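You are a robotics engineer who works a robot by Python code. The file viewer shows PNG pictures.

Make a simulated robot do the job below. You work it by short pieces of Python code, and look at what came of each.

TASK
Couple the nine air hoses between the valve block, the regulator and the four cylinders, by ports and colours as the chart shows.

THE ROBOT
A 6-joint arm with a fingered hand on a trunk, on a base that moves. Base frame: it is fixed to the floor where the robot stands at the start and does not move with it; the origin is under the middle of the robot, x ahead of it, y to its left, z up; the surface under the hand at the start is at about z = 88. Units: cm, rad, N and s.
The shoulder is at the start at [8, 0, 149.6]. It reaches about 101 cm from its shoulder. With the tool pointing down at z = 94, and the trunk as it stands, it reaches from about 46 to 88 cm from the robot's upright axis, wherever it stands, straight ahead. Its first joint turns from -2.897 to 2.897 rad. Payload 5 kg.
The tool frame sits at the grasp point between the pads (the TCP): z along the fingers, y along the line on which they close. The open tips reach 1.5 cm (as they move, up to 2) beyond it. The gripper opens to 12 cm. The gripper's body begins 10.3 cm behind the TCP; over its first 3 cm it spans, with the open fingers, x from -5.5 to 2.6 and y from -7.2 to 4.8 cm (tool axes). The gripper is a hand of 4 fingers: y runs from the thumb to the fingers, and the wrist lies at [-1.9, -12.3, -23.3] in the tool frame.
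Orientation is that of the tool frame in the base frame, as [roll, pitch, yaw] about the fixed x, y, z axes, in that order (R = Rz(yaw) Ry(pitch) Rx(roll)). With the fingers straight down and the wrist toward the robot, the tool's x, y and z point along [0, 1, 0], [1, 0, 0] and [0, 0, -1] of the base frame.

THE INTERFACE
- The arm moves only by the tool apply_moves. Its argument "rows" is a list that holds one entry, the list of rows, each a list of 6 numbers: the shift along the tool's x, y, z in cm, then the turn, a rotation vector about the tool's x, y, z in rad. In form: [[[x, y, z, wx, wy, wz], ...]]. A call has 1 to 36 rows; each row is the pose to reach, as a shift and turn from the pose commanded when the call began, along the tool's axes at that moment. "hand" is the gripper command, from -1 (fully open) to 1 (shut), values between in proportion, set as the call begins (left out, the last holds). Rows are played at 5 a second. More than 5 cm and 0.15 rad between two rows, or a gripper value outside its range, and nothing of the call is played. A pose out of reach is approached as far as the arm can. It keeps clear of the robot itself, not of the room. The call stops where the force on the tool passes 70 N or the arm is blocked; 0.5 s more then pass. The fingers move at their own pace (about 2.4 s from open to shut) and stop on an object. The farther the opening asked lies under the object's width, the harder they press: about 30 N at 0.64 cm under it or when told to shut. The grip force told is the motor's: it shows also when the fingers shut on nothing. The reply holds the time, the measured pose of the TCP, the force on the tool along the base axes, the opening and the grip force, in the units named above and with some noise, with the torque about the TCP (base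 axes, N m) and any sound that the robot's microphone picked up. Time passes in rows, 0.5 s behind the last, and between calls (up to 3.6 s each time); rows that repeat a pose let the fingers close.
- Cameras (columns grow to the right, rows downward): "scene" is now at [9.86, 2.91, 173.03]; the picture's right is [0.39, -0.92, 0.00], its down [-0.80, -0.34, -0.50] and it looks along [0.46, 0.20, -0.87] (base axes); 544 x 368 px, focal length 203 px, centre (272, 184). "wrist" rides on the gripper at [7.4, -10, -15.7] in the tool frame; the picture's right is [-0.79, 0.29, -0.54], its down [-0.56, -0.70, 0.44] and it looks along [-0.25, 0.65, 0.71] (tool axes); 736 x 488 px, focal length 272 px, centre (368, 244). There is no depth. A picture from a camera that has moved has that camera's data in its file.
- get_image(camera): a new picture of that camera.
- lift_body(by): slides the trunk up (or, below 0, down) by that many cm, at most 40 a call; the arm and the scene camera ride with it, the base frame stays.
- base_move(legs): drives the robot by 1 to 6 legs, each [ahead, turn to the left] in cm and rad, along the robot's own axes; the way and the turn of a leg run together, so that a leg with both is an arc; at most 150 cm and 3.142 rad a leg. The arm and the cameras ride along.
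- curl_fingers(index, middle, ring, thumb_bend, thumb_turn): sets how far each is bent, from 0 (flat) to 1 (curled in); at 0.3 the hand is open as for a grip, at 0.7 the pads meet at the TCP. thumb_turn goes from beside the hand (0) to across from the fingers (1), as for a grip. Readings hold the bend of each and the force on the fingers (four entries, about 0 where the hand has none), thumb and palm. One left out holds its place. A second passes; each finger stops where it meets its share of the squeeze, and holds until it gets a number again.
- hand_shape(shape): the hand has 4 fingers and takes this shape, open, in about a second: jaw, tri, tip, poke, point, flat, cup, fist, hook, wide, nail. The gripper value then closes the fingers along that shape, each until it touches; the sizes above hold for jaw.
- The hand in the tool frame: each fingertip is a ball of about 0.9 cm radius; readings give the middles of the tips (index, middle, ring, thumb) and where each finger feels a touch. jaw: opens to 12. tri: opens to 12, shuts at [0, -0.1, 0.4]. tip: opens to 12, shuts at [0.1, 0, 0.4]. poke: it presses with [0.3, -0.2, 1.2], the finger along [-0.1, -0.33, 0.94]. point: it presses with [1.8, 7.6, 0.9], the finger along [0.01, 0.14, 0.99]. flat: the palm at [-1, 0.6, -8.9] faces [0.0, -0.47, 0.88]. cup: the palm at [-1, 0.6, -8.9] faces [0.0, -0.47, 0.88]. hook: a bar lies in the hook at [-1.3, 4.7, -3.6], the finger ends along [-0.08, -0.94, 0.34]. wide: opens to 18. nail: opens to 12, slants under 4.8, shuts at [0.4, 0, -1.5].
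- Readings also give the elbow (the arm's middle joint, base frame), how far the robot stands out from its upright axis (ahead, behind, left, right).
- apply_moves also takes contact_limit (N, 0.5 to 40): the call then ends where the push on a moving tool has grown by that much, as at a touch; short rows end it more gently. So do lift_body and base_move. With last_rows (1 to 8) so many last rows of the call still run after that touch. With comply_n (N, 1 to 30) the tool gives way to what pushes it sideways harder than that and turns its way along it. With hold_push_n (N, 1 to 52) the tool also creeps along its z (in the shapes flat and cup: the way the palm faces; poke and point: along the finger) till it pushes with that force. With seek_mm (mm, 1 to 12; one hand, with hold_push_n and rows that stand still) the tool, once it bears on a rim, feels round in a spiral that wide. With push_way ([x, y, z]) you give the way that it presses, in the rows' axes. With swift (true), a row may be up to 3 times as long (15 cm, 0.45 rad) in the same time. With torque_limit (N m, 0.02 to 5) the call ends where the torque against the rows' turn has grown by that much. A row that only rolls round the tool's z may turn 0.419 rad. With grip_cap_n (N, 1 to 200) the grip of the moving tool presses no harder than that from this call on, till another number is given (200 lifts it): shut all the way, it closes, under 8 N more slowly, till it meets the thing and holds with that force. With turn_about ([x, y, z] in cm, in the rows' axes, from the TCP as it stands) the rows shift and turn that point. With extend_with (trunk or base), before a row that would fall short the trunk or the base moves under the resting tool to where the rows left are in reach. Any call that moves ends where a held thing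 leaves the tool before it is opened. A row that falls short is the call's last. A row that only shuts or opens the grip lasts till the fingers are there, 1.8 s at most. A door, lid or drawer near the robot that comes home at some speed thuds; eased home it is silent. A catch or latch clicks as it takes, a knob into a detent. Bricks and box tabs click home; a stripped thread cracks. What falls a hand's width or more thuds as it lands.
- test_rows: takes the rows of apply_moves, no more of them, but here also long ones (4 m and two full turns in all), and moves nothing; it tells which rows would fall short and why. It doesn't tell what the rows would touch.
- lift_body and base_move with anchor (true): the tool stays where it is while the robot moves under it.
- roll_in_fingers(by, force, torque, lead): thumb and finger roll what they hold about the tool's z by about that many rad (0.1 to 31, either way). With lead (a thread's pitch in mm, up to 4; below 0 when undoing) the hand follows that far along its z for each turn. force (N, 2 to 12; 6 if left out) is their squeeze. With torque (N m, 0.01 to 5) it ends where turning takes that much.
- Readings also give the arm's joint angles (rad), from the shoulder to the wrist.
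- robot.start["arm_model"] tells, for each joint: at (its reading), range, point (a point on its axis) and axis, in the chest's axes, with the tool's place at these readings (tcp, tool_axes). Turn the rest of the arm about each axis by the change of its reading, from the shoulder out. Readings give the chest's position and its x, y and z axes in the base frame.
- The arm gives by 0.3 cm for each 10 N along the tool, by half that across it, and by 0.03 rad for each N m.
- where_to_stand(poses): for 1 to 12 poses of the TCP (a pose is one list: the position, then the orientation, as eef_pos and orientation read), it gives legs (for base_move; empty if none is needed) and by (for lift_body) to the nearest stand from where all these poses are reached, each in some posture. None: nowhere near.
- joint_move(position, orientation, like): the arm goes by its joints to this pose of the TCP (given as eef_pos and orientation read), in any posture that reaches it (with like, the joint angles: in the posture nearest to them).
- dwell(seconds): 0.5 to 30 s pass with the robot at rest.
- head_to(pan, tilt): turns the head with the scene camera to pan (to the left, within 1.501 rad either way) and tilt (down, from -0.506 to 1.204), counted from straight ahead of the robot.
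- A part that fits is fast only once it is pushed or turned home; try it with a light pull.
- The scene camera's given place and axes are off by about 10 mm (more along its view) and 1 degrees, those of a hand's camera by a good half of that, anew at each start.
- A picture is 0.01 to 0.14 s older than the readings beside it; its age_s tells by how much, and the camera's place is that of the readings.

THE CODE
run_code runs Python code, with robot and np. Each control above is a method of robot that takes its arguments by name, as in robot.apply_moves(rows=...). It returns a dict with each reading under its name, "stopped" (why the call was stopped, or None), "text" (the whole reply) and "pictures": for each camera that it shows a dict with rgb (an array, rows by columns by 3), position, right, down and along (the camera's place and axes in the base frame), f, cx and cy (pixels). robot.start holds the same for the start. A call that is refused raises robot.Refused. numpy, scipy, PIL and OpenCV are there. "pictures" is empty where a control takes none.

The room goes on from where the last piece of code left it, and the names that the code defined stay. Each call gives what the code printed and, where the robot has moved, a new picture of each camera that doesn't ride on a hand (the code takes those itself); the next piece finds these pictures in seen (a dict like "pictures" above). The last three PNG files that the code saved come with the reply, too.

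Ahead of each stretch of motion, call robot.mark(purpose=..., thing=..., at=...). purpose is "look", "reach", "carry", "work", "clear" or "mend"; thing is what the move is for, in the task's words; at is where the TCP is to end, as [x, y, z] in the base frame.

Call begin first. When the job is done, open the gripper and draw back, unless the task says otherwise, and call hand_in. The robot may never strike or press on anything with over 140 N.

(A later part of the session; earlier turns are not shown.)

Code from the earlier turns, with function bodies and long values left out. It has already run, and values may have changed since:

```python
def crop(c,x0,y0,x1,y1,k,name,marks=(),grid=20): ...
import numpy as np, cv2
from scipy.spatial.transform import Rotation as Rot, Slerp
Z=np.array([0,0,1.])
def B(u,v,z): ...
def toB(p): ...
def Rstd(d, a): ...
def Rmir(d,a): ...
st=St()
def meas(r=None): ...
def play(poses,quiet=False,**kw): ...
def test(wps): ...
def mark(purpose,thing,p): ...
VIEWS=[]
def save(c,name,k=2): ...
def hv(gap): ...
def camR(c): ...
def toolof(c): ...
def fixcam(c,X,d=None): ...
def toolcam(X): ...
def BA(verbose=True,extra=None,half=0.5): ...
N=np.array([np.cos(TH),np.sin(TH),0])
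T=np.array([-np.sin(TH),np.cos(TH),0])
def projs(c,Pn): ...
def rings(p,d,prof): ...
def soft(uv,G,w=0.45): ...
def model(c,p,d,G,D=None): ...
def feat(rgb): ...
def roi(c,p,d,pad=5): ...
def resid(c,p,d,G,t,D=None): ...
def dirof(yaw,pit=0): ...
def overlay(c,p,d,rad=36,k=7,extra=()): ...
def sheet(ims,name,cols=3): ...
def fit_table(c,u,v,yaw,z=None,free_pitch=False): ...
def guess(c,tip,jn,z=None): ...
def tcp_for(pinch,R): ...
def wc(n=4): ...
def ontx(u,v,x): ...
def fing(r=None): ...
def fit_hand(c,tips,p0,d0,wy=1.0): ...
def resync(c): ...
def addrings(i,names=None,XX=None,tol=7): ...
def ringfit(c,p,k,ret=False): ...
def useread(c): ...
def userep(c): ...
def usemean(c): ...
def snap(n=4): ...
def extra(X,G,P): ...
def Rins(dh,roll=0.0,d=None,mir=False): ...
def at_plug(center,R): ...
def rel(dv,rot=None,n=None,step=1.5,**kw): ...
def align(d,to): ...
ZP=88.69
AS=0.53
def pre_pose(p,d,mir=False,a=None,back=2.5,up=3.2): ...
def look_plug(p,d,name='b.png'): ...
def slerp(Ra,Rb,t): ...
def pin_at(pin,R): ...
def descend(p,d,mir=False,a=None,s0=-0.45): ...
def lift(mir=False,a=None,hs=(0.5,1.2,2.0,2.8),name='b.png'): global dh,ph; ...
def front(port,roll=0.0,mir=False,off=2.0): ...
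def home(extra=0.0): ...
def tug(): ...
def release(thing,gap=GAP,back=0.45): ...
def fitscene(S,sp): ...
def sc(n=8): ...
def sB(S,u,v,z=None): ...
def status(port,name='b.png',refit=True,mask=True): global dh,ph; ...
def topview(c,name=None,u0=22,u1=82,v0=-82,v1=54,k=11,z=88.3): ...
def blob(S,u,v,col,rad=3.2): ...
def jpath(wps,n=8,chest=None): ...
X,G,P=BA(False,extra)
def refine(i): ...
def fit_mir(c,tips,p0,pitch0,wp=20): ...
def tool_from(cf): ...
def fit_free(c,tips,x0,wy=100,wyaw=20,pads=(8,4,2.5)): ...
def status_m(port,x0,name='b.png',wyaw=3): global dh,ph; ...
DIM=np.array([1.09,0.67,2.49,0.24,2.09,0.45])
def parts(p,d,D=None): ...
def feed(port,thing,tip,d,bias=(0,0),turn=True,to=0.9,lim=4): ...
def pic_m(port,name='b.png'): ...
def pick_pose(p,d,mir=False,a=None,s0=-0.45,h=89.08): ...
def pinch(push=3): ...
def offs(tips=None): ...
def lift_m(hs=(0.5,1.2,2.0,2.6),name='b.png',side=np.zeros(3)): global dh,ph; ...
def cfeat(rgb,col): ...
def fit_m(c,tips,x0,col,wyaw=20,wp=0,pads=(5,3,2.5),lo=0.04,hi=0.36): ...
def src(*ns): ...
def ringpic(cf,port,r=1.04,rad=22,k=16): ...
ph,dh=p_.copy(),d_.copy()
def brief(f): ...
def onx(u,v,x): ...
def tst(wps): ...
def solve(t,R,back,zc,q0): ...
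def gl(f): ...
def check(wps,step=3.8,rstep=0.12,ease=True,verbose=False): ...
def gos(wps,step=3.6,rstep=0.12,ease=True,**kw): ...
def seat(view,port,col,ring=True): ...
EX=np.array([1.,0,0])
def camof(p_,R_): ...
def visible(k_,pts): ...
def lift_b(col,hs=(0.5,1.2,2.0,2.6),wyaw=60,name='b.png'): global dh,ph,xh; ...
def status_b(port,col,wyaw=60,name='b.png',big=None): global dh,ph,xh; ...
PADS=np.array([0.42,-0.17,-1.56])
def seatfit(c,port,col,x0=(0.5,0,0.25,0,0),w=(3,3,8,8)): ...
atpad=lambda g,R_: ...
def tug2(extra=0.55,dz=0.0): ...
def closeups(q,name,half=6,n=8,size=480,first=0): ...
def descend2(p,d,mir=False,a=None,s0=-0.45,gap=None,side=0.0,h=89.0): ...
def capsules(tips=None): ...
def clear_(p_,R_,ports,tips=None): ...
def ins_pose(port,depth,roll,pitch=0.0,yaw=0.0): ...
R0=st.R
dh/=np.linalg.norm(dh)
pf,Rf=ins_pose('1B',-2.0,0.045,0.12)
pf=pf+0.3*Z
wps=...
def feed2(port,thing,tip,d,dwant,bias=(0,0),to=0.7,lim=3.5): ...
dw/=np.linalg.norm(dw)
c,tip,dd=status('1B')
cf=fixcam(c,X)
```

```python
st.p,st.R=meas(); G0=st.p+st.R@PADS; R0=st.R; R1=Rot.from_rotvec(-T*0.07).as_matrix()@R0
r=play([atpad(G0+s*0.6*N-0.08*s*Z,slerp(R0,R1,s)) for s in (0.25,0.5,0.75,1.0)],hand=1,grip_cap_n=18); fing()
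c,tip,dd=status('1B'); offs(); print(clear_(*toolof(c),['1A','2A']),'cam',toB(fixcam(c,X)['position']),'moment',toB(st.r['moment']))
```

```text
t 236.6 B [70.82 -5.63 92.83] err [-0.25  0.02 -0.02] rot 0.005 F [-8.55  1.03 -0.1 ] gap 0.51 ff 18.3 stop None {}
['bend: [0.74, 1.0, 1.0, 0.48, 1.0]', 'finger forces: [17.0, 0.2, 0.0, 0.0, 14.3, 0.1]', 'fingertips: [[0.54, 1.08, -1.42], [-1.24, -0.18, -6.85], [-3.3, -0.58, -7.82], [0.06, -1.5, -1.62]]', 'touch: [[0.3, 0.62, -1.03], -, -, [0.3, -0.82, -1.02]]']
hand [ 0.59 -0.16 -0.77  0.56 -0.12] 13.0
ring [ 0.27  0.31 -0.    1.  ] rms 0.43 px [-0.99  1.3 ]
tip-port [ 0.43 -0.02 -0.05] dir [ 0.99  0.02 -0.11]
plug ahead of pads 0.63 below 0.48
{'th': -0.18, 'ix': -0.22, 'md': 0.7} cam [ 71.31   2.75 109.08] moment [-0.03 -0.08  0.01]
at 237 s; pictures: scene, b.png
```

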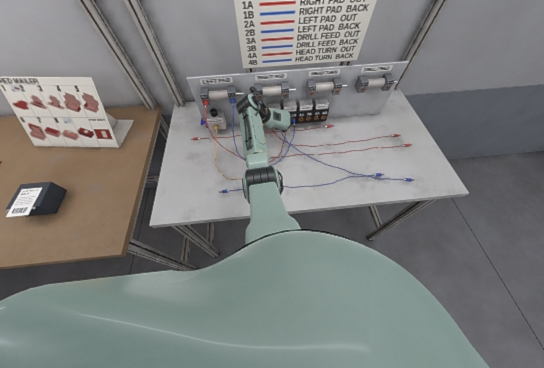

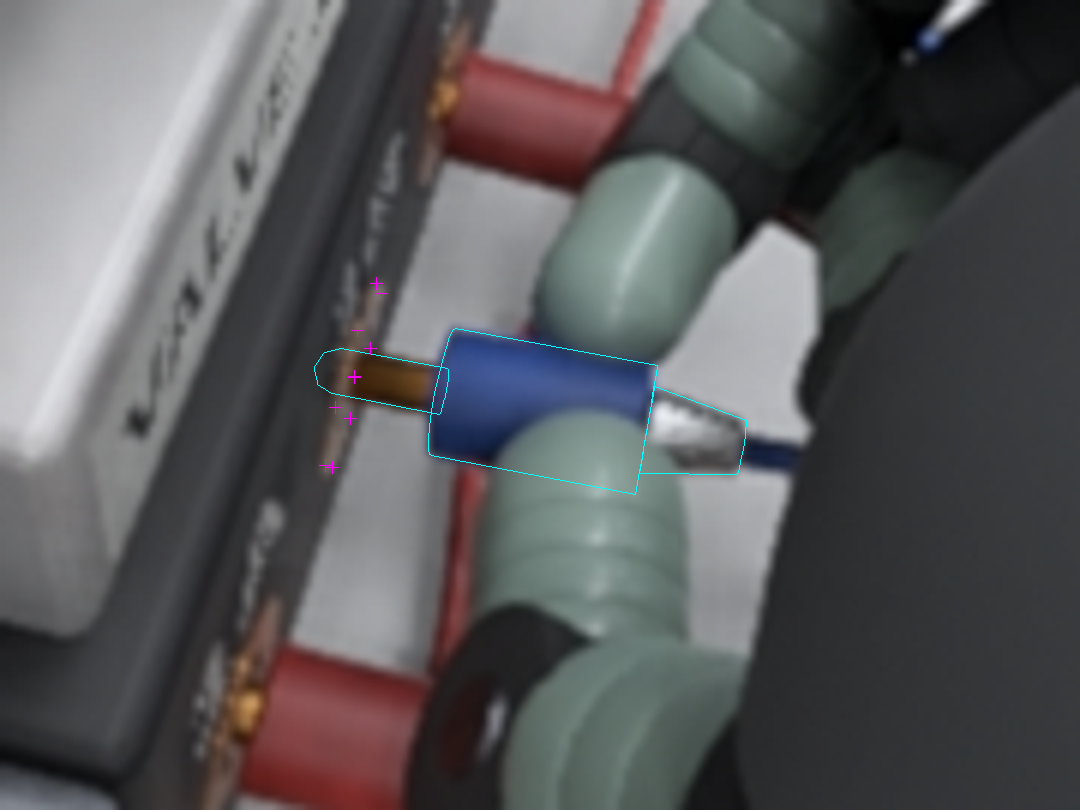

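```python
G0=st.p+st.R@PADS; R0=st.R; R1=Rot.from_rotvec(-T*0.07).as_matrix()@R0
r=play([atpad(G0,R0)]+[atpad(G0+s*1.1*N-0.12*s*Z,slerp(R0,R1,s)) for s in (0.2,0.4,0.6,0.8,1.0)],hand=1,grip_cap_n=30); fing()
c,tip,dd=status('1B'); offs(); print(clear_(*toolof(c),['1A','2A']),'cam',toB(fixcam(c,X)['position']),'moment',toB(st.r['moment']))
```

```text
t 238.3 B [71.35 -5.65 92.94] err [-0.93  0.    0.19] rot 0.008 F [-25.13   1.76   5.1 ] gap 0.44 ff 30.2 stop None {}
['bend: [0.74, 1.0, 1.0, 0.48, 1.0]', 'finger forces: [39.6, 0.0, 0.1, 0.0, 34.3, 0.0]', 'fingertips: [[0.54, 1.08, -1.42], [-1.24, -0.18, -6.85], [-3.3, -0.58, -7.82], [-0.15, -1.35, -1.69]]', 'touch: [[0.16, 0.47, -0.86], -, -, [-0.06, -1.29, -1.09]]']
hand [ 0.35 -0.08 -0.86  0.61 -0.17] 7.5
ring [-0.05 -0.15 -0.    1.14] rms 0.44 px [0.2  0.44]
tip-port [0.71 0.05 0.15] dir [ 0.99  0.06 -0.08]
plug ahead of pads 0.51 below 0.48
{'th': -0.11, 'ix': -0.28, 'md': 0.25} cam [ 70.76   2.74 109.25] moment [-0.11 -0.14 -0.03]
at 238 s; pictures: scene, b.png
```

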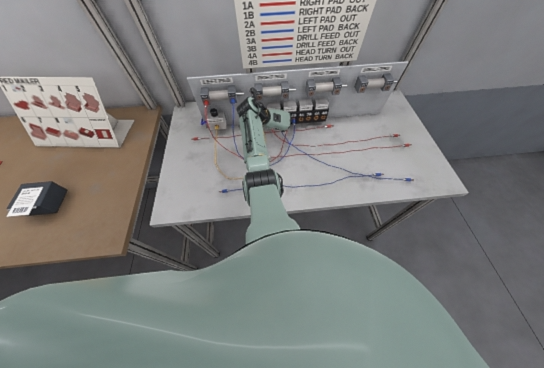

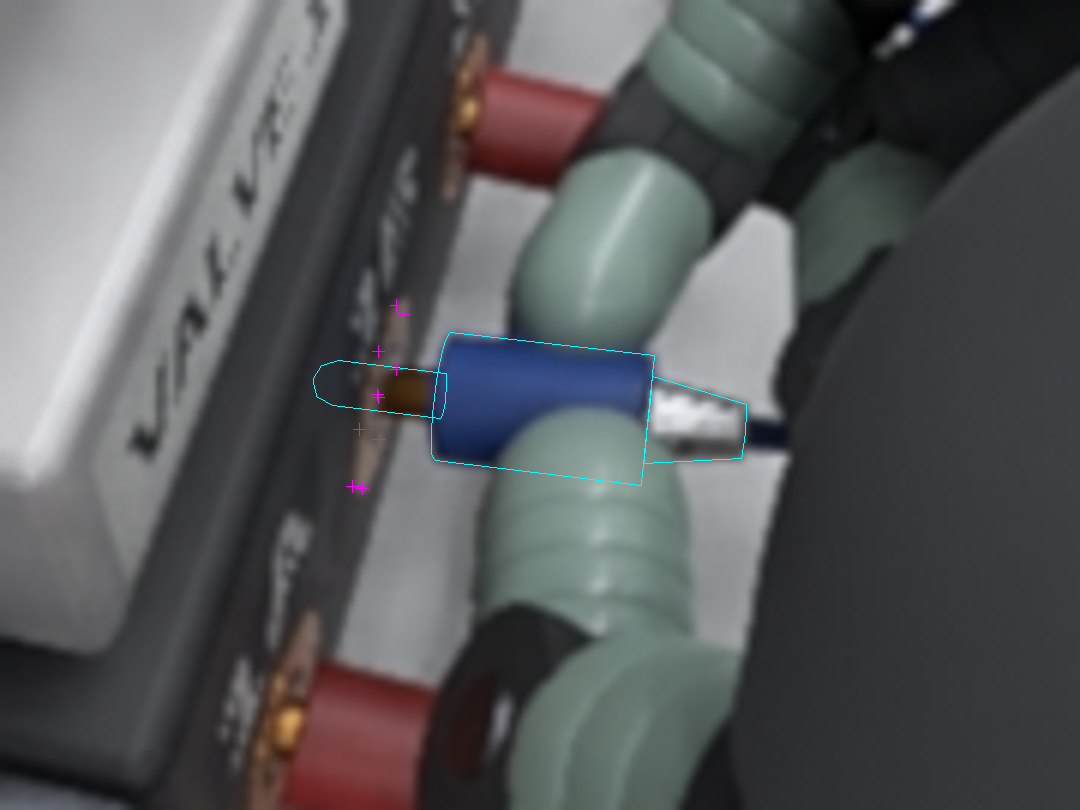

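```python
G0=st.p+st.R@PADS; R0=st.R; R1=Rot.from_rotvec(N*0.10).as_matrix()@R0
mark('mend','blue hose plug askew in 1B',st.p-1.0*N)
r=play([atpad(G0-0.6*N,R0),atpad(G0-1.0*N+0.1*T,slerp(R0,R1,0.5)),atpad(G0-1.1*N+0.18*T,R1)]); fing()
c,tip,dd=status('1B'); offs(); print(clear_(*toolof(c),['1A','2A']),'cam',toB(fixcam(c,X)['position']),'moment',toB(st.r['moment']))
```

```text
t 239.3 B [71.37 -5.39 93.04] err [ 0.2  -0.07  0.3 ] rot 0.015 F [-1.45 -2.86  3.6 ] gap 0.34 ff 29.8 stop None {}
['bend: [0.74, 1.0, 1.0, 0.48, 1.0]', 'finger forces: [38.7, 0.0, 0.0, 0.1, 23.7, 0.0]', 'fingertips: [[0.54, 1.08, -1.42], [-1.24, -0.18, -6.85], [-3.3, -0.58, -7.82], [-0.05, -1.39, -1.68]]', 'touch: [[0.37, 0.6, -0.93], -, -, [-0.01, -0.68, -1.06]]']
hand [ 0.42 -0.1  -0.83  0.58 -0.13] 8.4
ring [0.19 0.25 0.   1.06] rms 0.45 px [-0.91  1.1 ]
tip-port [0.76 0.15 0.32] dir [ 1.    0.03 -0.04]
plug ahead of pads 0.53 below 0.51
{'th': 0.17, 'ix': -0.42, 'md': 0.17} cam [ 70.58   1.53 109.97] moment [-0.24  0.05 -0.11]
at 239 s; pictures: scene, b.png
```

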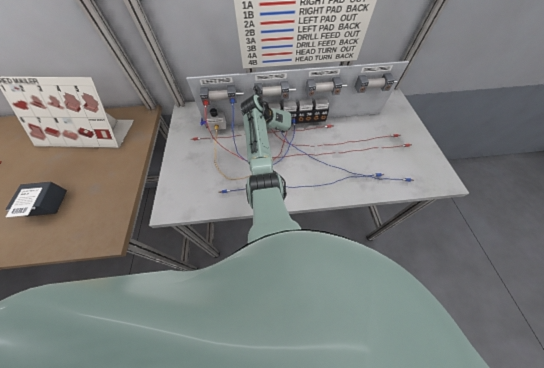

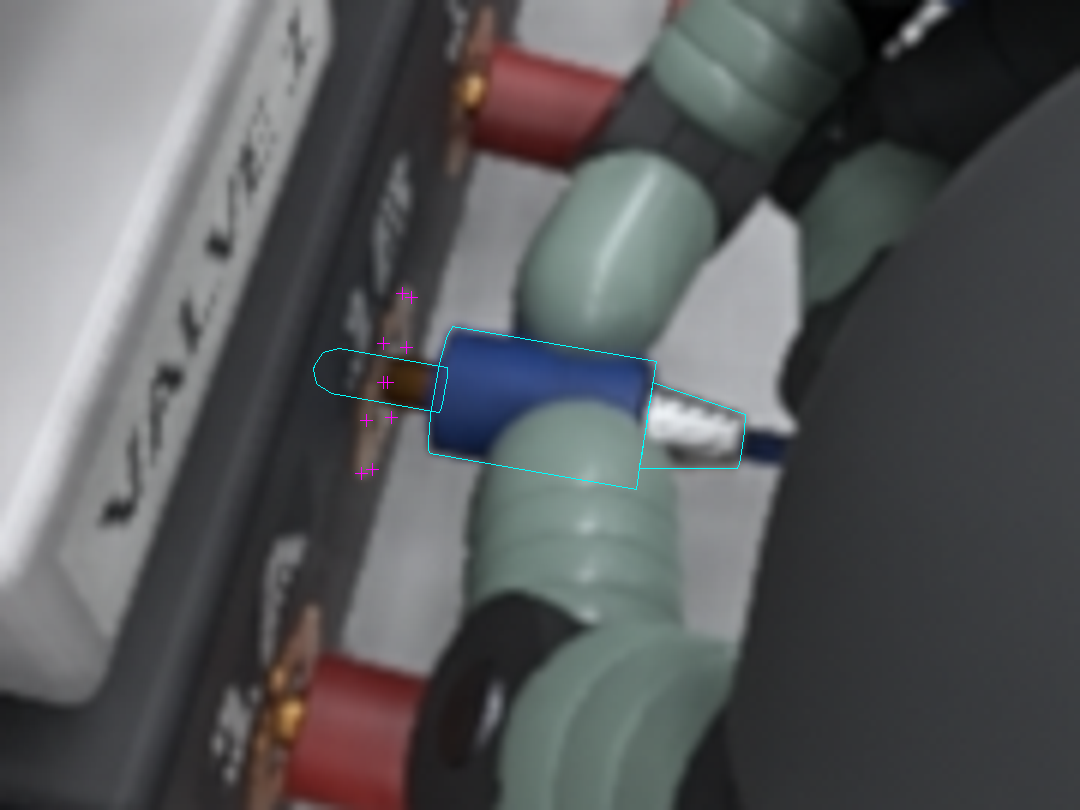

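```python
st.p,st.R=meas(); G0=st.p+st.R@PADS; R0=st.R; R1=Rot.from_rotvec(-N*0.05).as_matrix()@R0
mark('mend','blue hose plug in 1B',st.p-1.4*N)
r=play([atpad(G0+0.3*Z-0.1*T,R1)]*2+[atpad(G0+0.3*Z-0.1*T-s*N,R1) for s in (0.7,1.5)],hand=hv(1.9)); fing()
c=snap(8); tp,tR=toolof(c); C_,dd,im=seatfit(c,'1B','b',x0=(0.75,0,0,0,0),w=(3,20,10,20)); im.save('b.png'); print('plug vs pads',toB(C_-(tp+tR@PADS)),'pads vs port',toB(tp+tR@PADS-P['1B']),'moment',toB(st.r['moment']))
crop(c,280,200,440,380,6,'a.png')
```

```text
t 240.6 B [69.92 -5.4  93.09] err [ 0.05  0.16 -0.25] rot 0.019 F [-0.03 -0.89  0.1 ] gap 2.12 ff 0.0 stop None {}
['bend: [0.72, 0.93, 0.95, 0.48, 1.0]', 'finger forces: [0.0, 0.0, 0.0, 0.0, 0.0, 0.0]', 'fingertips: [[0.36, 2.04, -1.5], [-1.17, -0.38, -5.67], [-3.31, -0.96, -6.62], [0.24, -2.01, -1.61]]']
seat [ 0.57  0.    0.05 -0.05 -0.03] 6.4
plug vs pads [ 1.61 -0.18 -1.17] pads vs port [-3.53  0.13  1.05] moment [-0.02 -0.06 -0.04]
at 241 s; pictures: scene, b.png, a.png
```

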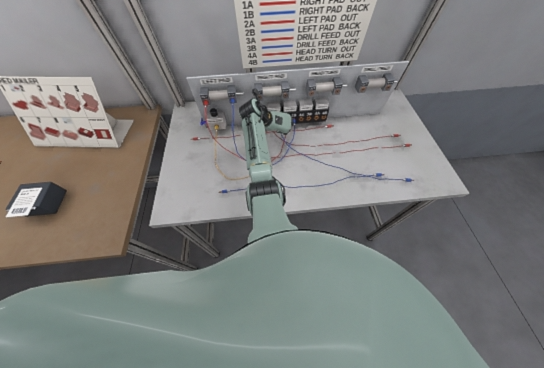

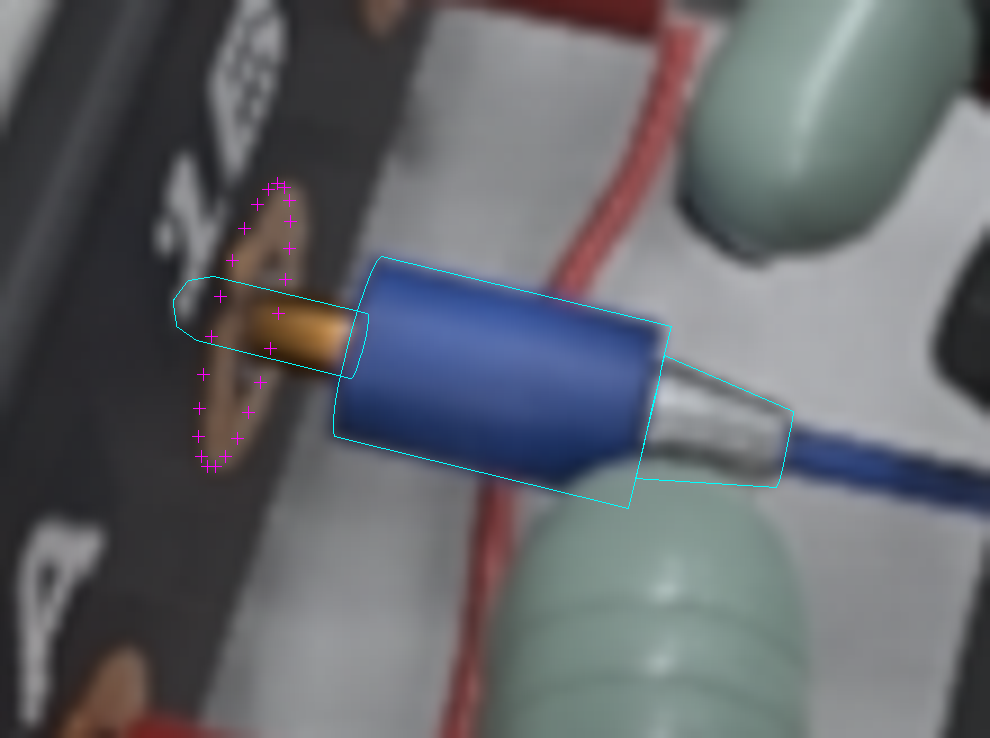

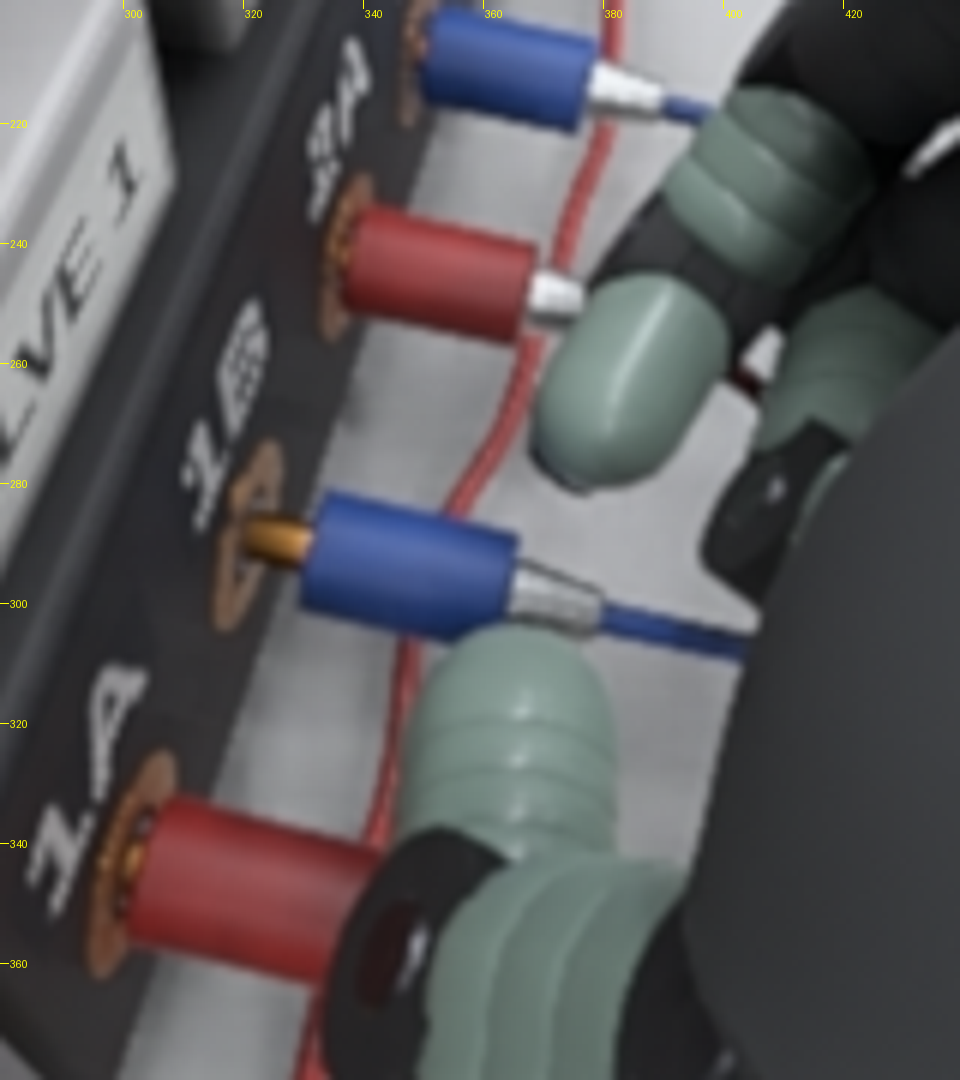

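```python
dlt=P['1B']+B(-3.85,-0.05,0.35)-(tp+tR@PADS); st.p,st.R=meas(); p0=st.p.copy(); print(toB(dlt))
r=play([(p0+(dlt@N)*N+0.4*(dlt@Z)*Z,st.R),(p0+dlt,st.R)]); fing()
r=play([(st.p,st.R)]*4,hand=1,grip_cap_n=12); fing()
c=snap(8); tp,tR=toolof(c); C_,dd,im=seatfit(c,'1B','b',x0=(0.6,0,0,0,0),w=(3,20,10,20)); print('plug vs pads',toB(C_-(tp+tR@PADS)),'pads vs port',toB(tp+tR@PADS-P['1B']),'moment',toB(st.r['moment']))
crop(c,280,200,440,380,6,'a.png')
```

```text
[-0.32 -0.18 -0.7 ]
t 241.3 B [69.62 -5.72 92.59] err [ 0.02 -0.14  0.2 ] rot 0.004 F [1.16 1.08 1.9 ] gap 2.06 ff 0.0 stop None {}
['bend: [0.72, 0.93, 0.95, 0.48, 1.0]', 'finger forces: [0.0, 0.1, 0.0, 0.0, 0.0, 0.1]', 'fingertips: [[0.42, 1.92, -1.49], [-1.17, -0.38, -5.67], [-3.31, -0.96, -6.62], [0.32, -1.95, -1.58]]']
t 243.6 B [69.39 -5.67 92.38] err [-0.2  -0.09 -0.01] rot 0.003 F [-2.39  0.62  0.8 ] gap 0.0 ff 11.9 stop None {}
['bend: [0.75, 0.99, 1.0, 0.49, 1.0]', 'finger forces: [12.3, 0.1, 0.0, 0.0, 9.3, 0.0]', 'fingertips: [[0.51, 0.82, -1.35], [-1.13, -0.33, -6.65], [-3.34, -0.58, -7.61], [0.3, -1.22, -1.67]]', 'touch: [[0.19, 0.12, -0.74], -, -, [0.31, -0.69, -0.64]]']
seat [ 0.61 -0.03  0.1  -0.05 -0.01] 8.0
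plug vs pads [ 2.18  0.07 -0.59] pads vs port [-4.05 -0.06  0.4 ] moment [ 0.   -0.04  0.02]
at 244 s; pictures: scene, a.png
```

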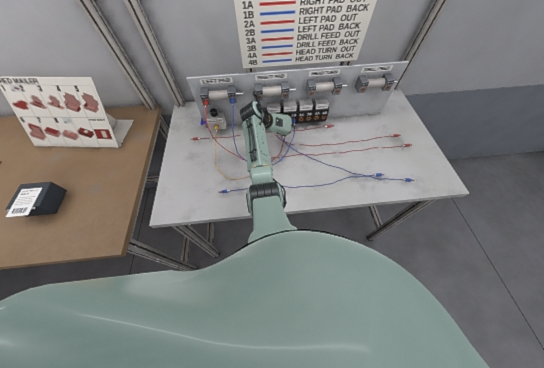

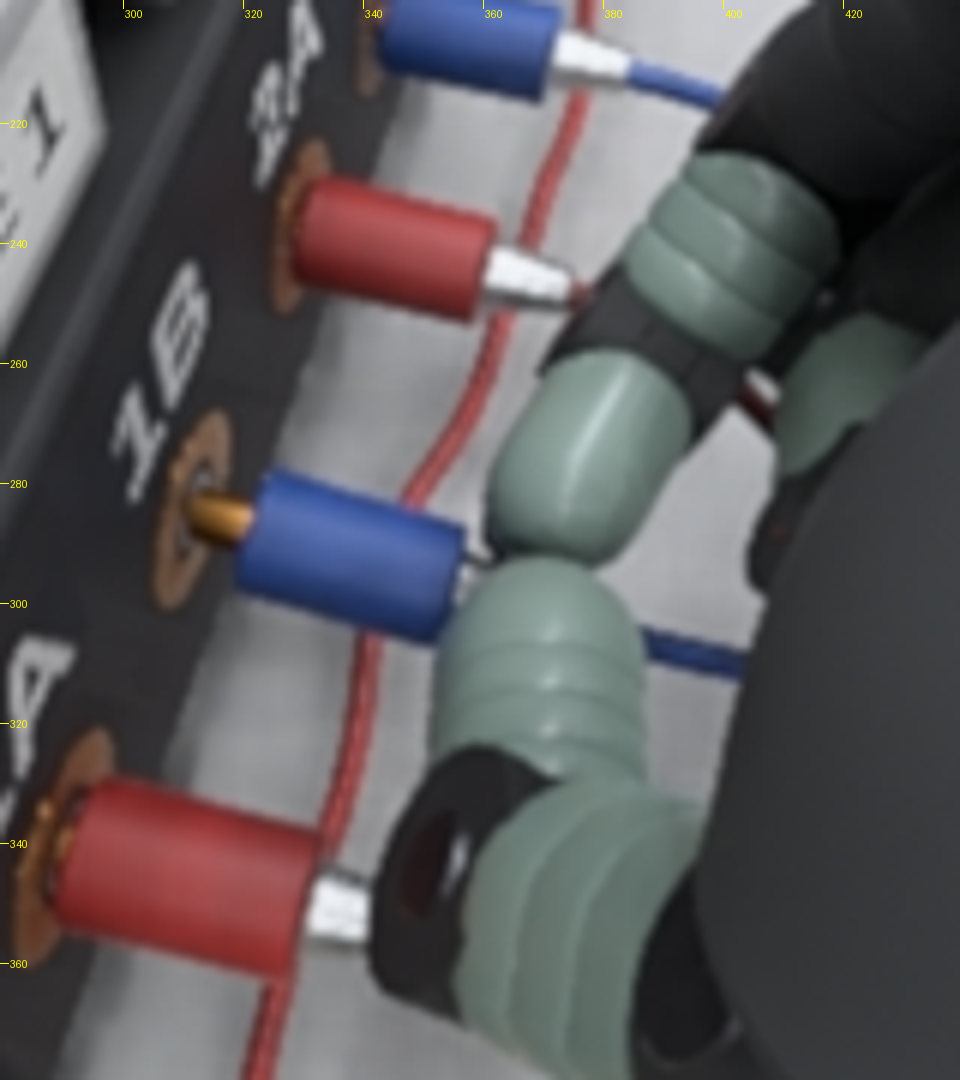

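```python
p0=st.p.copy(); mark('work','blue hose into 1B',p0+1.2*N+0.3*Z)
r=play([(p0+0.15*Z+0.1*N,st.R),(p0+0.28*Z+0.25*N,st.R)]+[(p0+0.3*Z+s*N,st.R) for s in (0.5,0.8,1.1,1.4)],hand=1,grip_cap_n=22); fing()
c=snap(8); tp,tR=toolof(c); C_,dd,im=seatfit(c,'1B','b',x0=(1.0,0,0,0,0),w=(3,20,10,20)); print('plug vs pads',toB(C_-(tp+tR@PADS)),'pads vs port',toB(tp+tR@PADS-P['1B']),'moment',toB(st.r['moment']))
crop(c,280,200,440,380,6,'a.png')
```

```text
t 245.3 B [70.18 -5.62 92.89] err [-0.82 -0.04  0.2 ] rot 0.005 F [-19.58   0.67   3.  ] gap 0.0 ff 22.0 stop None {'heard': 'snap'}
['bend: [0.75, 1.0, 1.0, 0.51, 1.0]', 'finger forces: [38.0, 0.1, 0.0, 0.0, 22.6, 0.1]', 'fingertips: [[0.68, 0.82, -1.36], [-1.08, -0.26, -6.91], [-3.24, -0.44, -7.74], [0.19, -1.1, -1.68]]', 'touch: [[0.35, 0.2, -0.58], -, -, [0.2, -0.46, -0.67]]', 'heard: snap']
seat [ 1.42  0.01  0.02 -0.03 -0.01] 6.6
plug vs pads [ 2.19 -0.01 -0.9 ] pads vs port [-3.26 -0.04  0.88] moment [-0.02 -0.14  0.01]
at 245 s; pictures: scene, a.png
```

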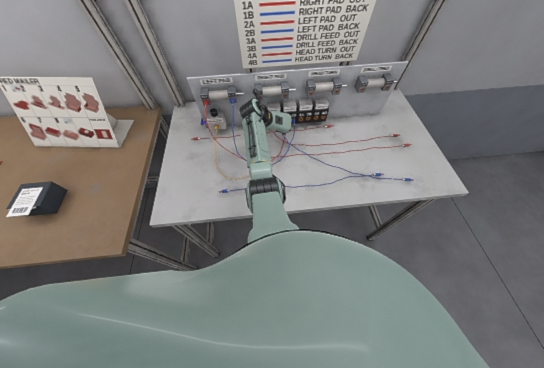

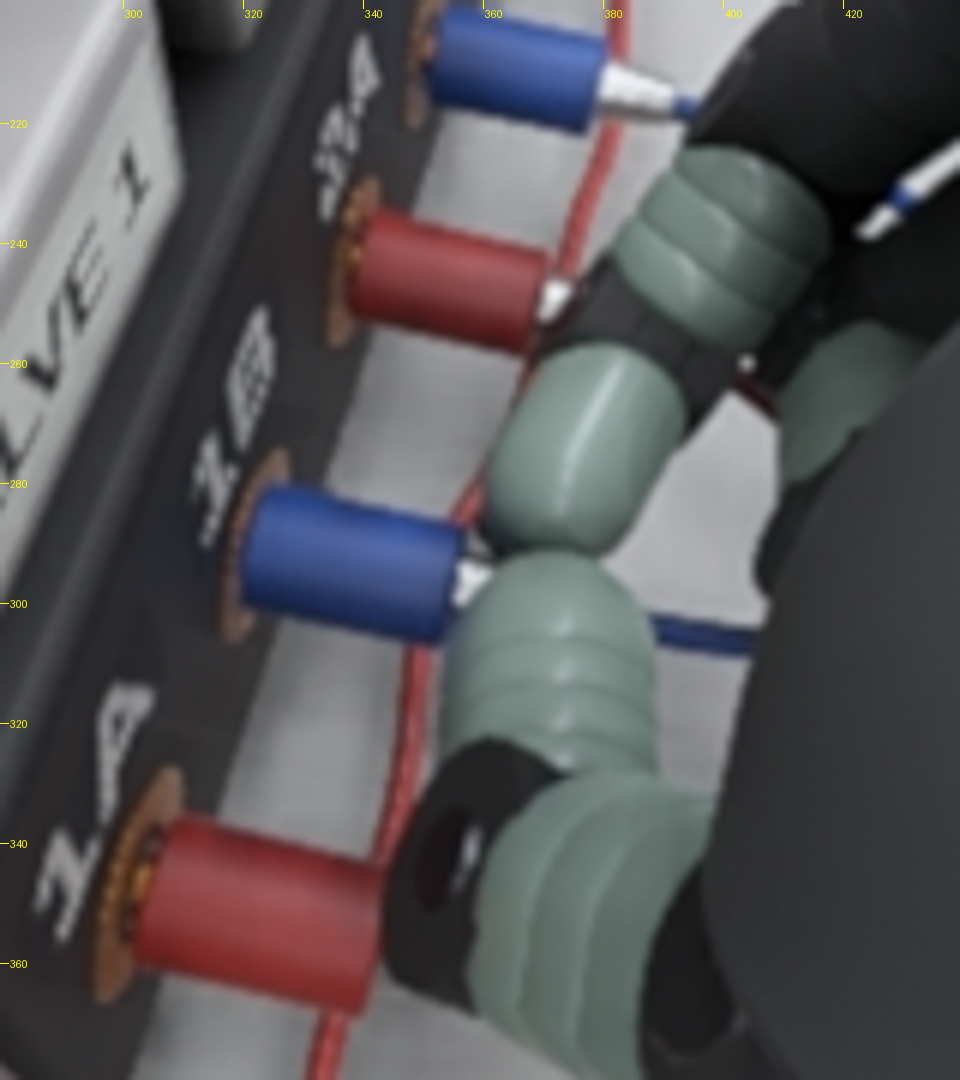

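```python
r=tug2(extra=0.4,dz=0.1); fing()
c=snap(6); C_,dd,im=seatfit(c,'1B','b',x0=(1.2,0,0,0,0),w=(3,20,10,20)); crop(c,280,200,440,380,5,'b.png')
r=release('blue hose at 1B',gap=2.2,back=0.3); fing()
c=snap(6); C_,dd,im=seatfit(c,'1B','b',x0=(1.2,0,0,0,0),w=(3,20,10,20)); crop(c,280,200,440,380,5,'a.png')
S=sc(); topview(S,'c.png')
```

```text
t 246.6 B [69.32 -5.56 92.65] err [-0.12  0.03 -0.14] rot 0.003 F [ 0.26 -0.14  0.4 ] gap 0.0 ff 21.9 stop None {}
['bend: [0.76, 1.0, 1.0, 0.53, 1.0]', 'finger forces: [0.0, 0.1, 0.1, 0.0, 0.1, 0.0]', 'fingertips: [[0.5, 0.5, -1.52], [-1.12, -0.16, -6.98], [-3.31, -0.44, -7.78], [0.29, -0.76, -1.7]]']
seat [ 1.45  0.01  0.1  -0.   -0.  ] 4.7
gap 2.3
['bend: [0.72, 0.93, 0.95, 0.48, 1.0]', 'finger forces: [0.0, 0.0, 0.1, 0.0, 0.1, 0.1]', 'fingertips: [[0.4, 2.04, -1.44], [-1.12, -0.48, -5.56], [-3.24, -0.79, -6.56], [0.29, -2.16, -1.55]]']
seat [ 1.36 -0.02  0.05 -0.1   0.  ] 5.5
at 248 s; pictures: scene, b.png, a.png, c.png
```

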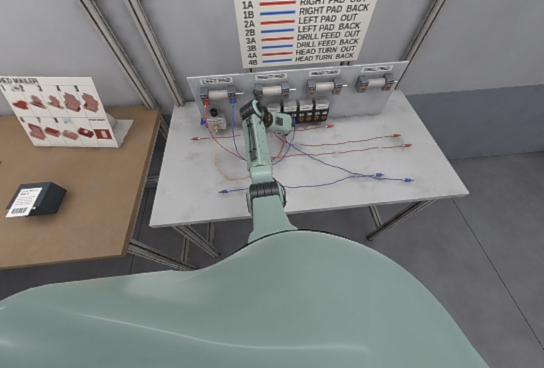

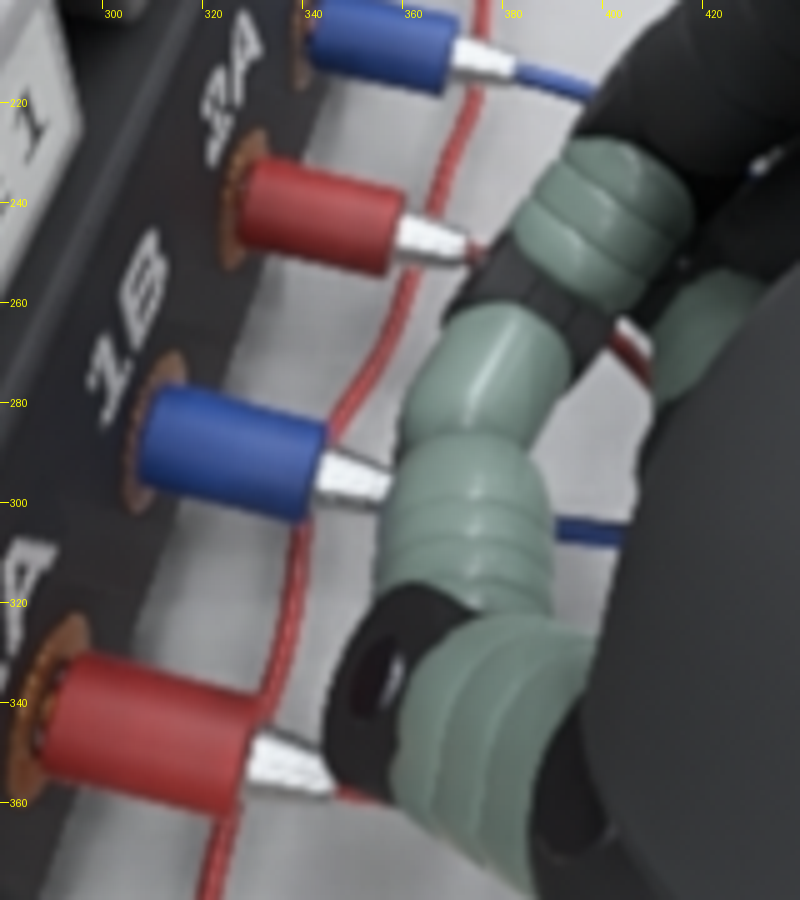

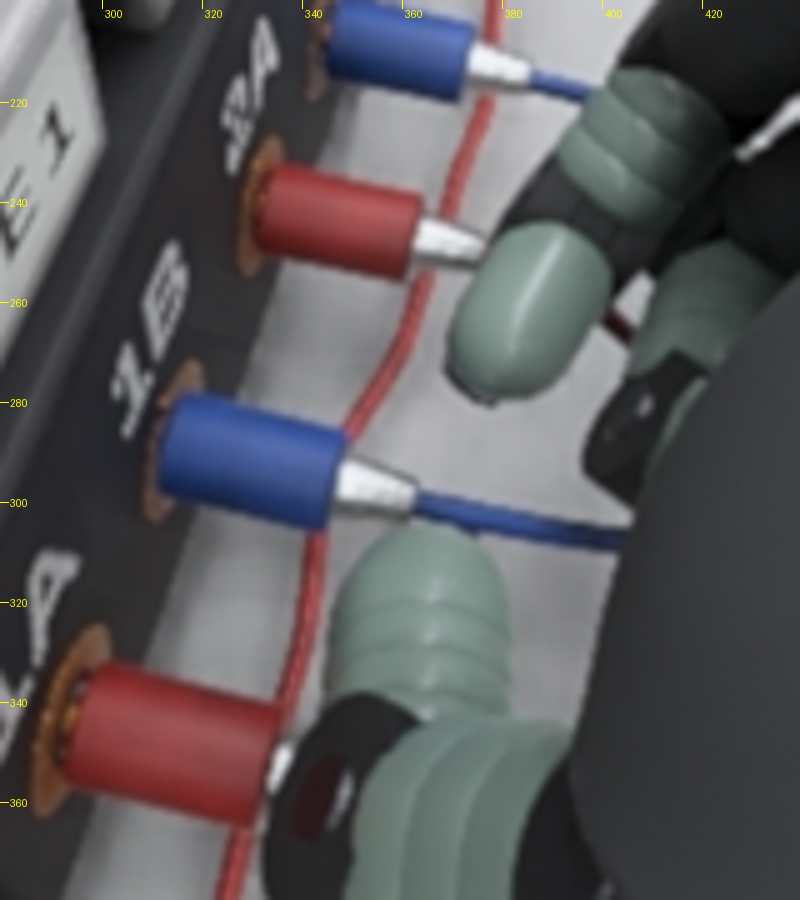

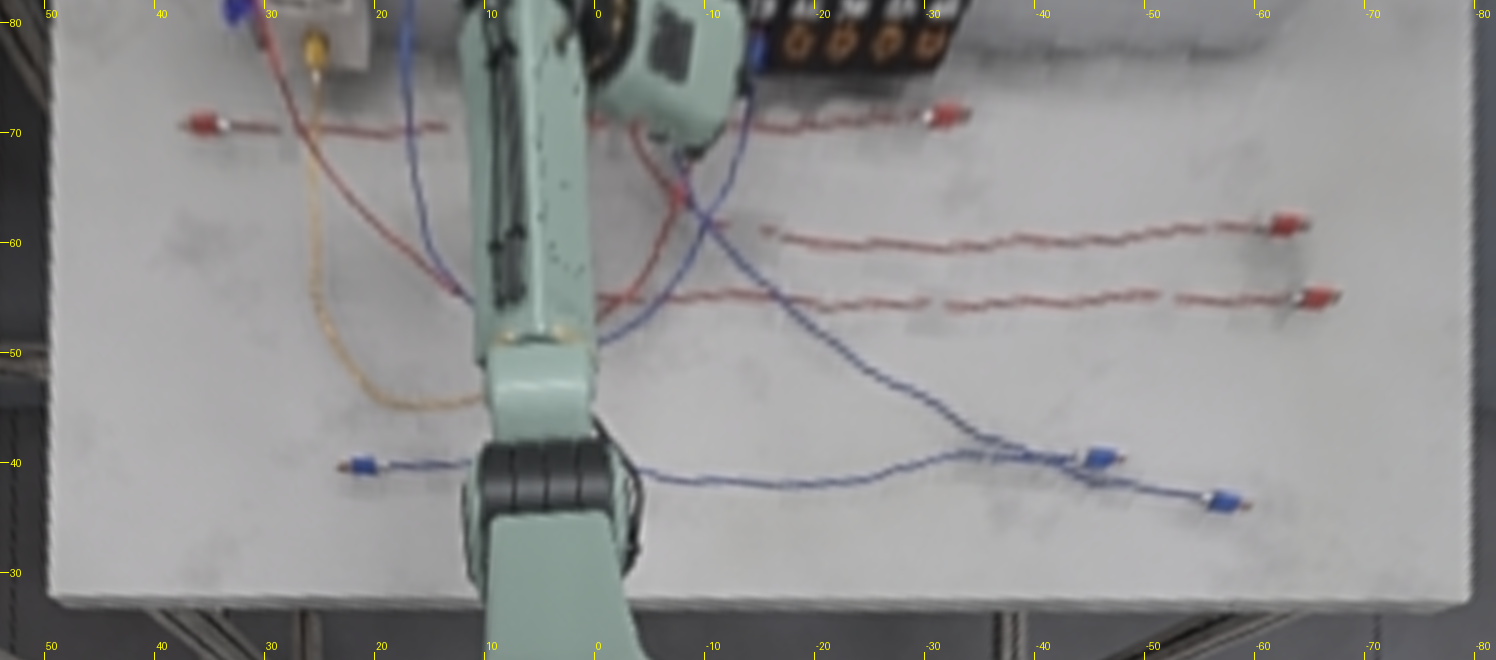

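```python
P.setdefault('DFb',B(72.95,-53.58,P['DFo'][2]))
def portpose(port,mir,roll=0.0,a=None):
    R_=Rot.from_rotvec(N*roll).as_matrix()@(Rmir(N,a or 0.6) if mir else Rstd(N,a or AS)); return pin_at(P[port]-0.8*N+0.5*Z,R_)
targets={'r3R m':pick_pose(B(61.3,-62.6,ZP),dirof(-1.55),True),'RPo m':portpose('RPo',True,0.1),'b1R s':pick_pose(B(36.5,-57,ZP),dirof(-1.75)),'b1R m':pick_pose(B(36.5,-57,ZP),dirof(-1.75),True),'RPb s':portpose('RPb',False),
 'r4R m':pick_pose(B(54.8,-65.5,ZP),dirof(-1.57),True),'DFo m':portpose('DFo',True,0.1),'r4L s':pick_pose(B(52,-22,ZP),dirof(1.7)),'3A s':portpose('3A',False,0.28),'b2L s':pick_pose(B(39.6,21.3,ZP),dirof(1.57)),
 'b2R s':pick_pose(B(40.3,-45.8,ZP),dirof(-1.57)),'b2R m':pick_pose(B(40.3,-45.8,ZP),dirof(-1.57),True),'DFb s':portpose('DFb',False),'DFb m':portpose('DFb',True,0.1)}
seeds=[[0,0.5,0,1.5,0,-1.5,1.0],[0.06,0.4,0,1.37,-0.82,-1.9,2.49],[0,0.5,0,1.5,0.4,-1.2,-1.2]]
for nm,(t_,R_) in targets.items():
    row=[]
    for fw,zc in ((0,140),(0,148),(6,140),(6,148),(12,140)):
        q_,e_=solve(t_,R_,-fw,zc,seeds); row.append('%5.2f %4.2f %5.2f %5.2f%s'%(q_[1],q_[3],q_[5],q_[6],' X' if e_>0.1 else '  '))
    print(nm.ljust(6),' | '.join(row))
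```

```text
r3R m   0.65 0.93  0.65  1.90   |  0.77 0.46 -0.33 -1.57   |  0.47 1.24  0.78  1.91   |  0.50 0.96 -0.54 -1.38   |  0.33 1.47 -0.87 -1.26  
RPo m   0.59 1.63 -1.65 -1.57   |  0.50 1.52 -1.51 -1.71   |  0.48 1.84 -1.69 -1.48   |  0.38 1.73 -1.54 -1.62   |  0.37 2.02 -1.72 -1.40  
b1R s   0.61 1.00 -1.89  2.59   |  0.69 0.62 -1.66  2.80   |  0.44 1.30 -1.95  2.47   |  0.46 1.04 -1.78  2.66   |  0.29 1.53 -1.98  2.39  
b1R m   0.13 1.74 -0.94 -1.21   |  0.12 1.52 -0.72 -1.32   |  0.02 1.87 -0.99 -1.31   | -0.00 1.66 -0.78 -1.43   | -0.09 1.98 -1.05 -1.42  
RPb s   0.53 1.73 -1.77  1.56   |  0.44 1.62 -1.62  1.69   |  0.44 1.90 -1.86  1.55   |  0.33 1.79 -1.71  1.70   |  0.35 2.04 -1.95  1.55  
r4R m   0.59 1.04 -0.72 -1.35   |  0.66 0.68 -0.46 -1.59   |  0.43 1.30  0.84  1.79   |  0.45 1.04 -0.62 -1.51   |  0.30 1.51  0.93  1.76  
DFo m   1.29 0.21 -1.61 -2.51 X |  1.19 0.21 -1.50 -2.60 X |  0.99 0.83 -1.87 -2.25   |  0.98 0.62 -1.74 -2.43   |  0.80 1.21 -2.00 -2.09  
r4L s   0.26 1.58 -1.69 -0.55   |  0.25 1.35 -1.53 -0.72   |  0.12 1.76 -1.75 -0.54   |  0.10 1.55 -1.59 -0.71   | -0.02 1.92 -1.80 -0.55  
3A s    0.41 1.57 -1.49  1.64   |  0.37 1.39 -1.29  1.71   |  0.28 1.77 -1.57  1.65   |  0.23 1.60 -1.37  1.73   |  0.16 1.94 -1.64  1.68  
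b2L s  -0.34 2.21 -1.06  0.69   | -0.36 1.99 -0.82  0.68   | -0.41 2.26 -1.05  0.97   | -0.42 2.03 -0.81  1.01   | -0.44 2.27 -1.11  1.28  
b2R s   0.40 1.36 -2.00  2.50   |  0.41 1.11 -1.83  2.68   |  0.23 1.60 -2.01  2.43 X |  0.24 1.36 -1.89  2.61   |  0.07 1.80 -2.01  2.39 X
b2R m  -0.04 1.94 -0.98 -1.24   | -0.06 1.72  0.76  1.79   | -0.17 2.06 -1.01 -1.34   | -0.19 1.84 -0.80 -1.47   | -0.29 2.17 -1.05 -1.48  
DFb s   0.80 1.22 -1.25  1.11   |  0.74 1.08 -1.06  1.17   |  0.65 1.50 -1.38  1.06   |  0.57 1.39 -1.20  1.11   |  0.52 1.74 -1.48  1.02  
DFb m   1.30 0.21 -1.50 -2.59 X |  1.20 0.21 -1.40 -2.66 X |  1.29 0.21 -1.65 -2.59 X |  1.19 0.21 -1.54 -2.67 X |  1.15 0.51 -1.88 -2.47
at 248 s; pictures: none, as the robot has not moved
```

```python
def sync(r):
    st.r=r; st.log.append(r['text']); st.p,st.R=meas(); print(r['stopped'],r['robot x, y, heading'],'chest z',r['chest position'][2],toB(st.p))
b_=blob(S,61.5,-62.8,'r'); print(b_); p=B(b_[0],b_[1],ZP); d=dirof(-1.55)
mark('clear','blue hose at 1B',st.p+7*Z)
sync(robot.lift_body(by=7))
pp,Rp=pre_pose(p,d,True); R0=st.R
mark('reach','free end of the 1A hose',pick_pose(p,d,True)[0])
wps=[(st.p-5*N-5*T+3*Z,slerp(R0,Rp,0.12)),(B(52,-30,103),slerp(R0,Rp,0.6)),(pp-20*EX+7*Z,Rp)]
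r=gos(wps)
sync(robot.base_move(legs=[[20,0]]))
c=snap(); save(c,'a.png',2); i=len(VIEWS)-1; print(addrings(i)); p,d,xx,co=fit_table(fixcam(c,X),b_[0],b_[1],-1.55); print(xx,co)
```

```text
[ 61.27 -62.52  88.69]
None [-14.46, -0.32, -0.005] chest z 147.01 [69.6  -5.72 99.61]
rows 19 qmin [-0.54  0.32  1.12 -0.64 -1.46 -1.15] qmax [ 0.36  0.66  1.72  0.24 -0.89  1.87] err 0.0 elbow zmin 110 umax 23
t 253.3 B [ 43.91 -51.23  98.67] err [0.   0.01 0.33] rot 0.002 F [ 0.44 -0.24 -0.1 ] gap 2.29 ff 0.0 stop None {}
None [5.55, 0.0, 0.0] chest z 147.06 [ 61.13 -60.82  98.77]
[('DFb', [2.27, -1.42])]
[ 61.29 -62.04  -1.57  -0.  ] 2.8658381303106655
at 256 s; pictures: scene, a.png
```

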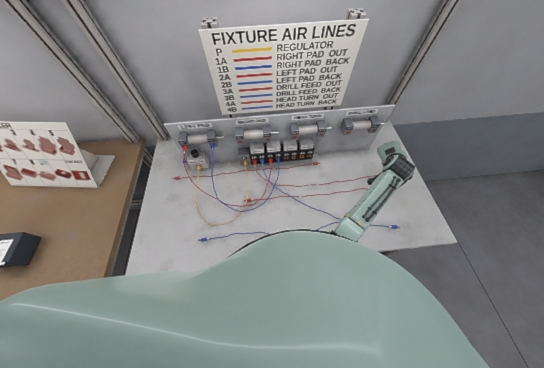

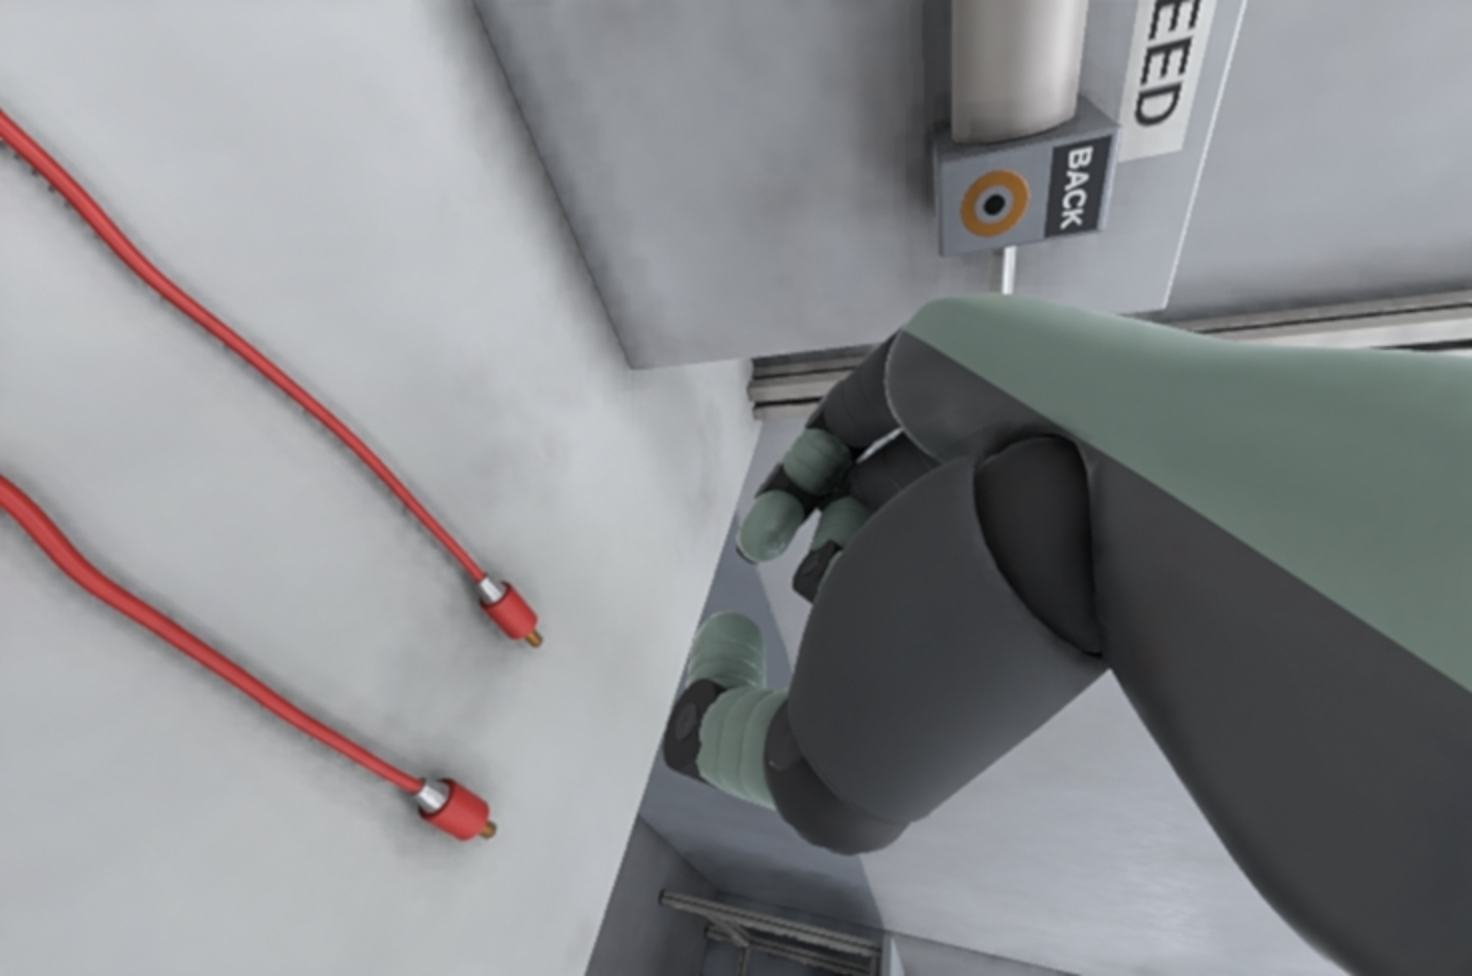

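```python
pp,Rp=pre_pose(p,d,True,back=1.5,up=4.2); r=gos([(pp,Rp)],hand=hv(2.5))
c,p,d=look_plug(p,d)
r=descend2(p,d,True,s0=-0.68); c=snap(); crop(c,310,240,430,370,7,'a.png')
```

```text
rows 4 qmin [ 0.36  0.43  1.2   0.24 -0.87 -1.18] qmax [ 0.36  0.44  1.37  0.26 -0.7  -1.16] err 0.0 elbow zmin 112 umax 25
t 256.8 B [ 61.43 -61.25  92.27] err [-0.1   0.11 -0.07] rot 0.004 F [ 0.12 -0.41  0.  ] gap 2.42 ff 0.1 stop None {}
plug [ 61.24 -61.88  -1.56  -0.  ] cost 3.8 moved [-0.05  0.16  0.  ]
t 258.3 B [ 61.6  -62.62  88.14] err [ 0.12 -0.16  0.08] rot 0.005 F [-0.09  0.05  1.2 ] gap 2.48 ff 0.0 stop None {}
['bend: [0.72, 0.93, 0.95, 0.48, 1.0]', 'finger forces: [0.1, 0.0, 0.0, 0.0, 1.4, 0.1]', 'fingertips: [[0.42, 2.22, -1.51], [-1.12, -0.48, -5.56], [-3.24, -0.79, -6.56], [0.28, -2.18, -1.75]]', 'touch: [-, -, -, [1.01, -1.7, -0.82]]']
pinch vs plug: along -0.52 left 0.12 z 89.08
at 258 s; pictures: scene, b.png, a.png
```

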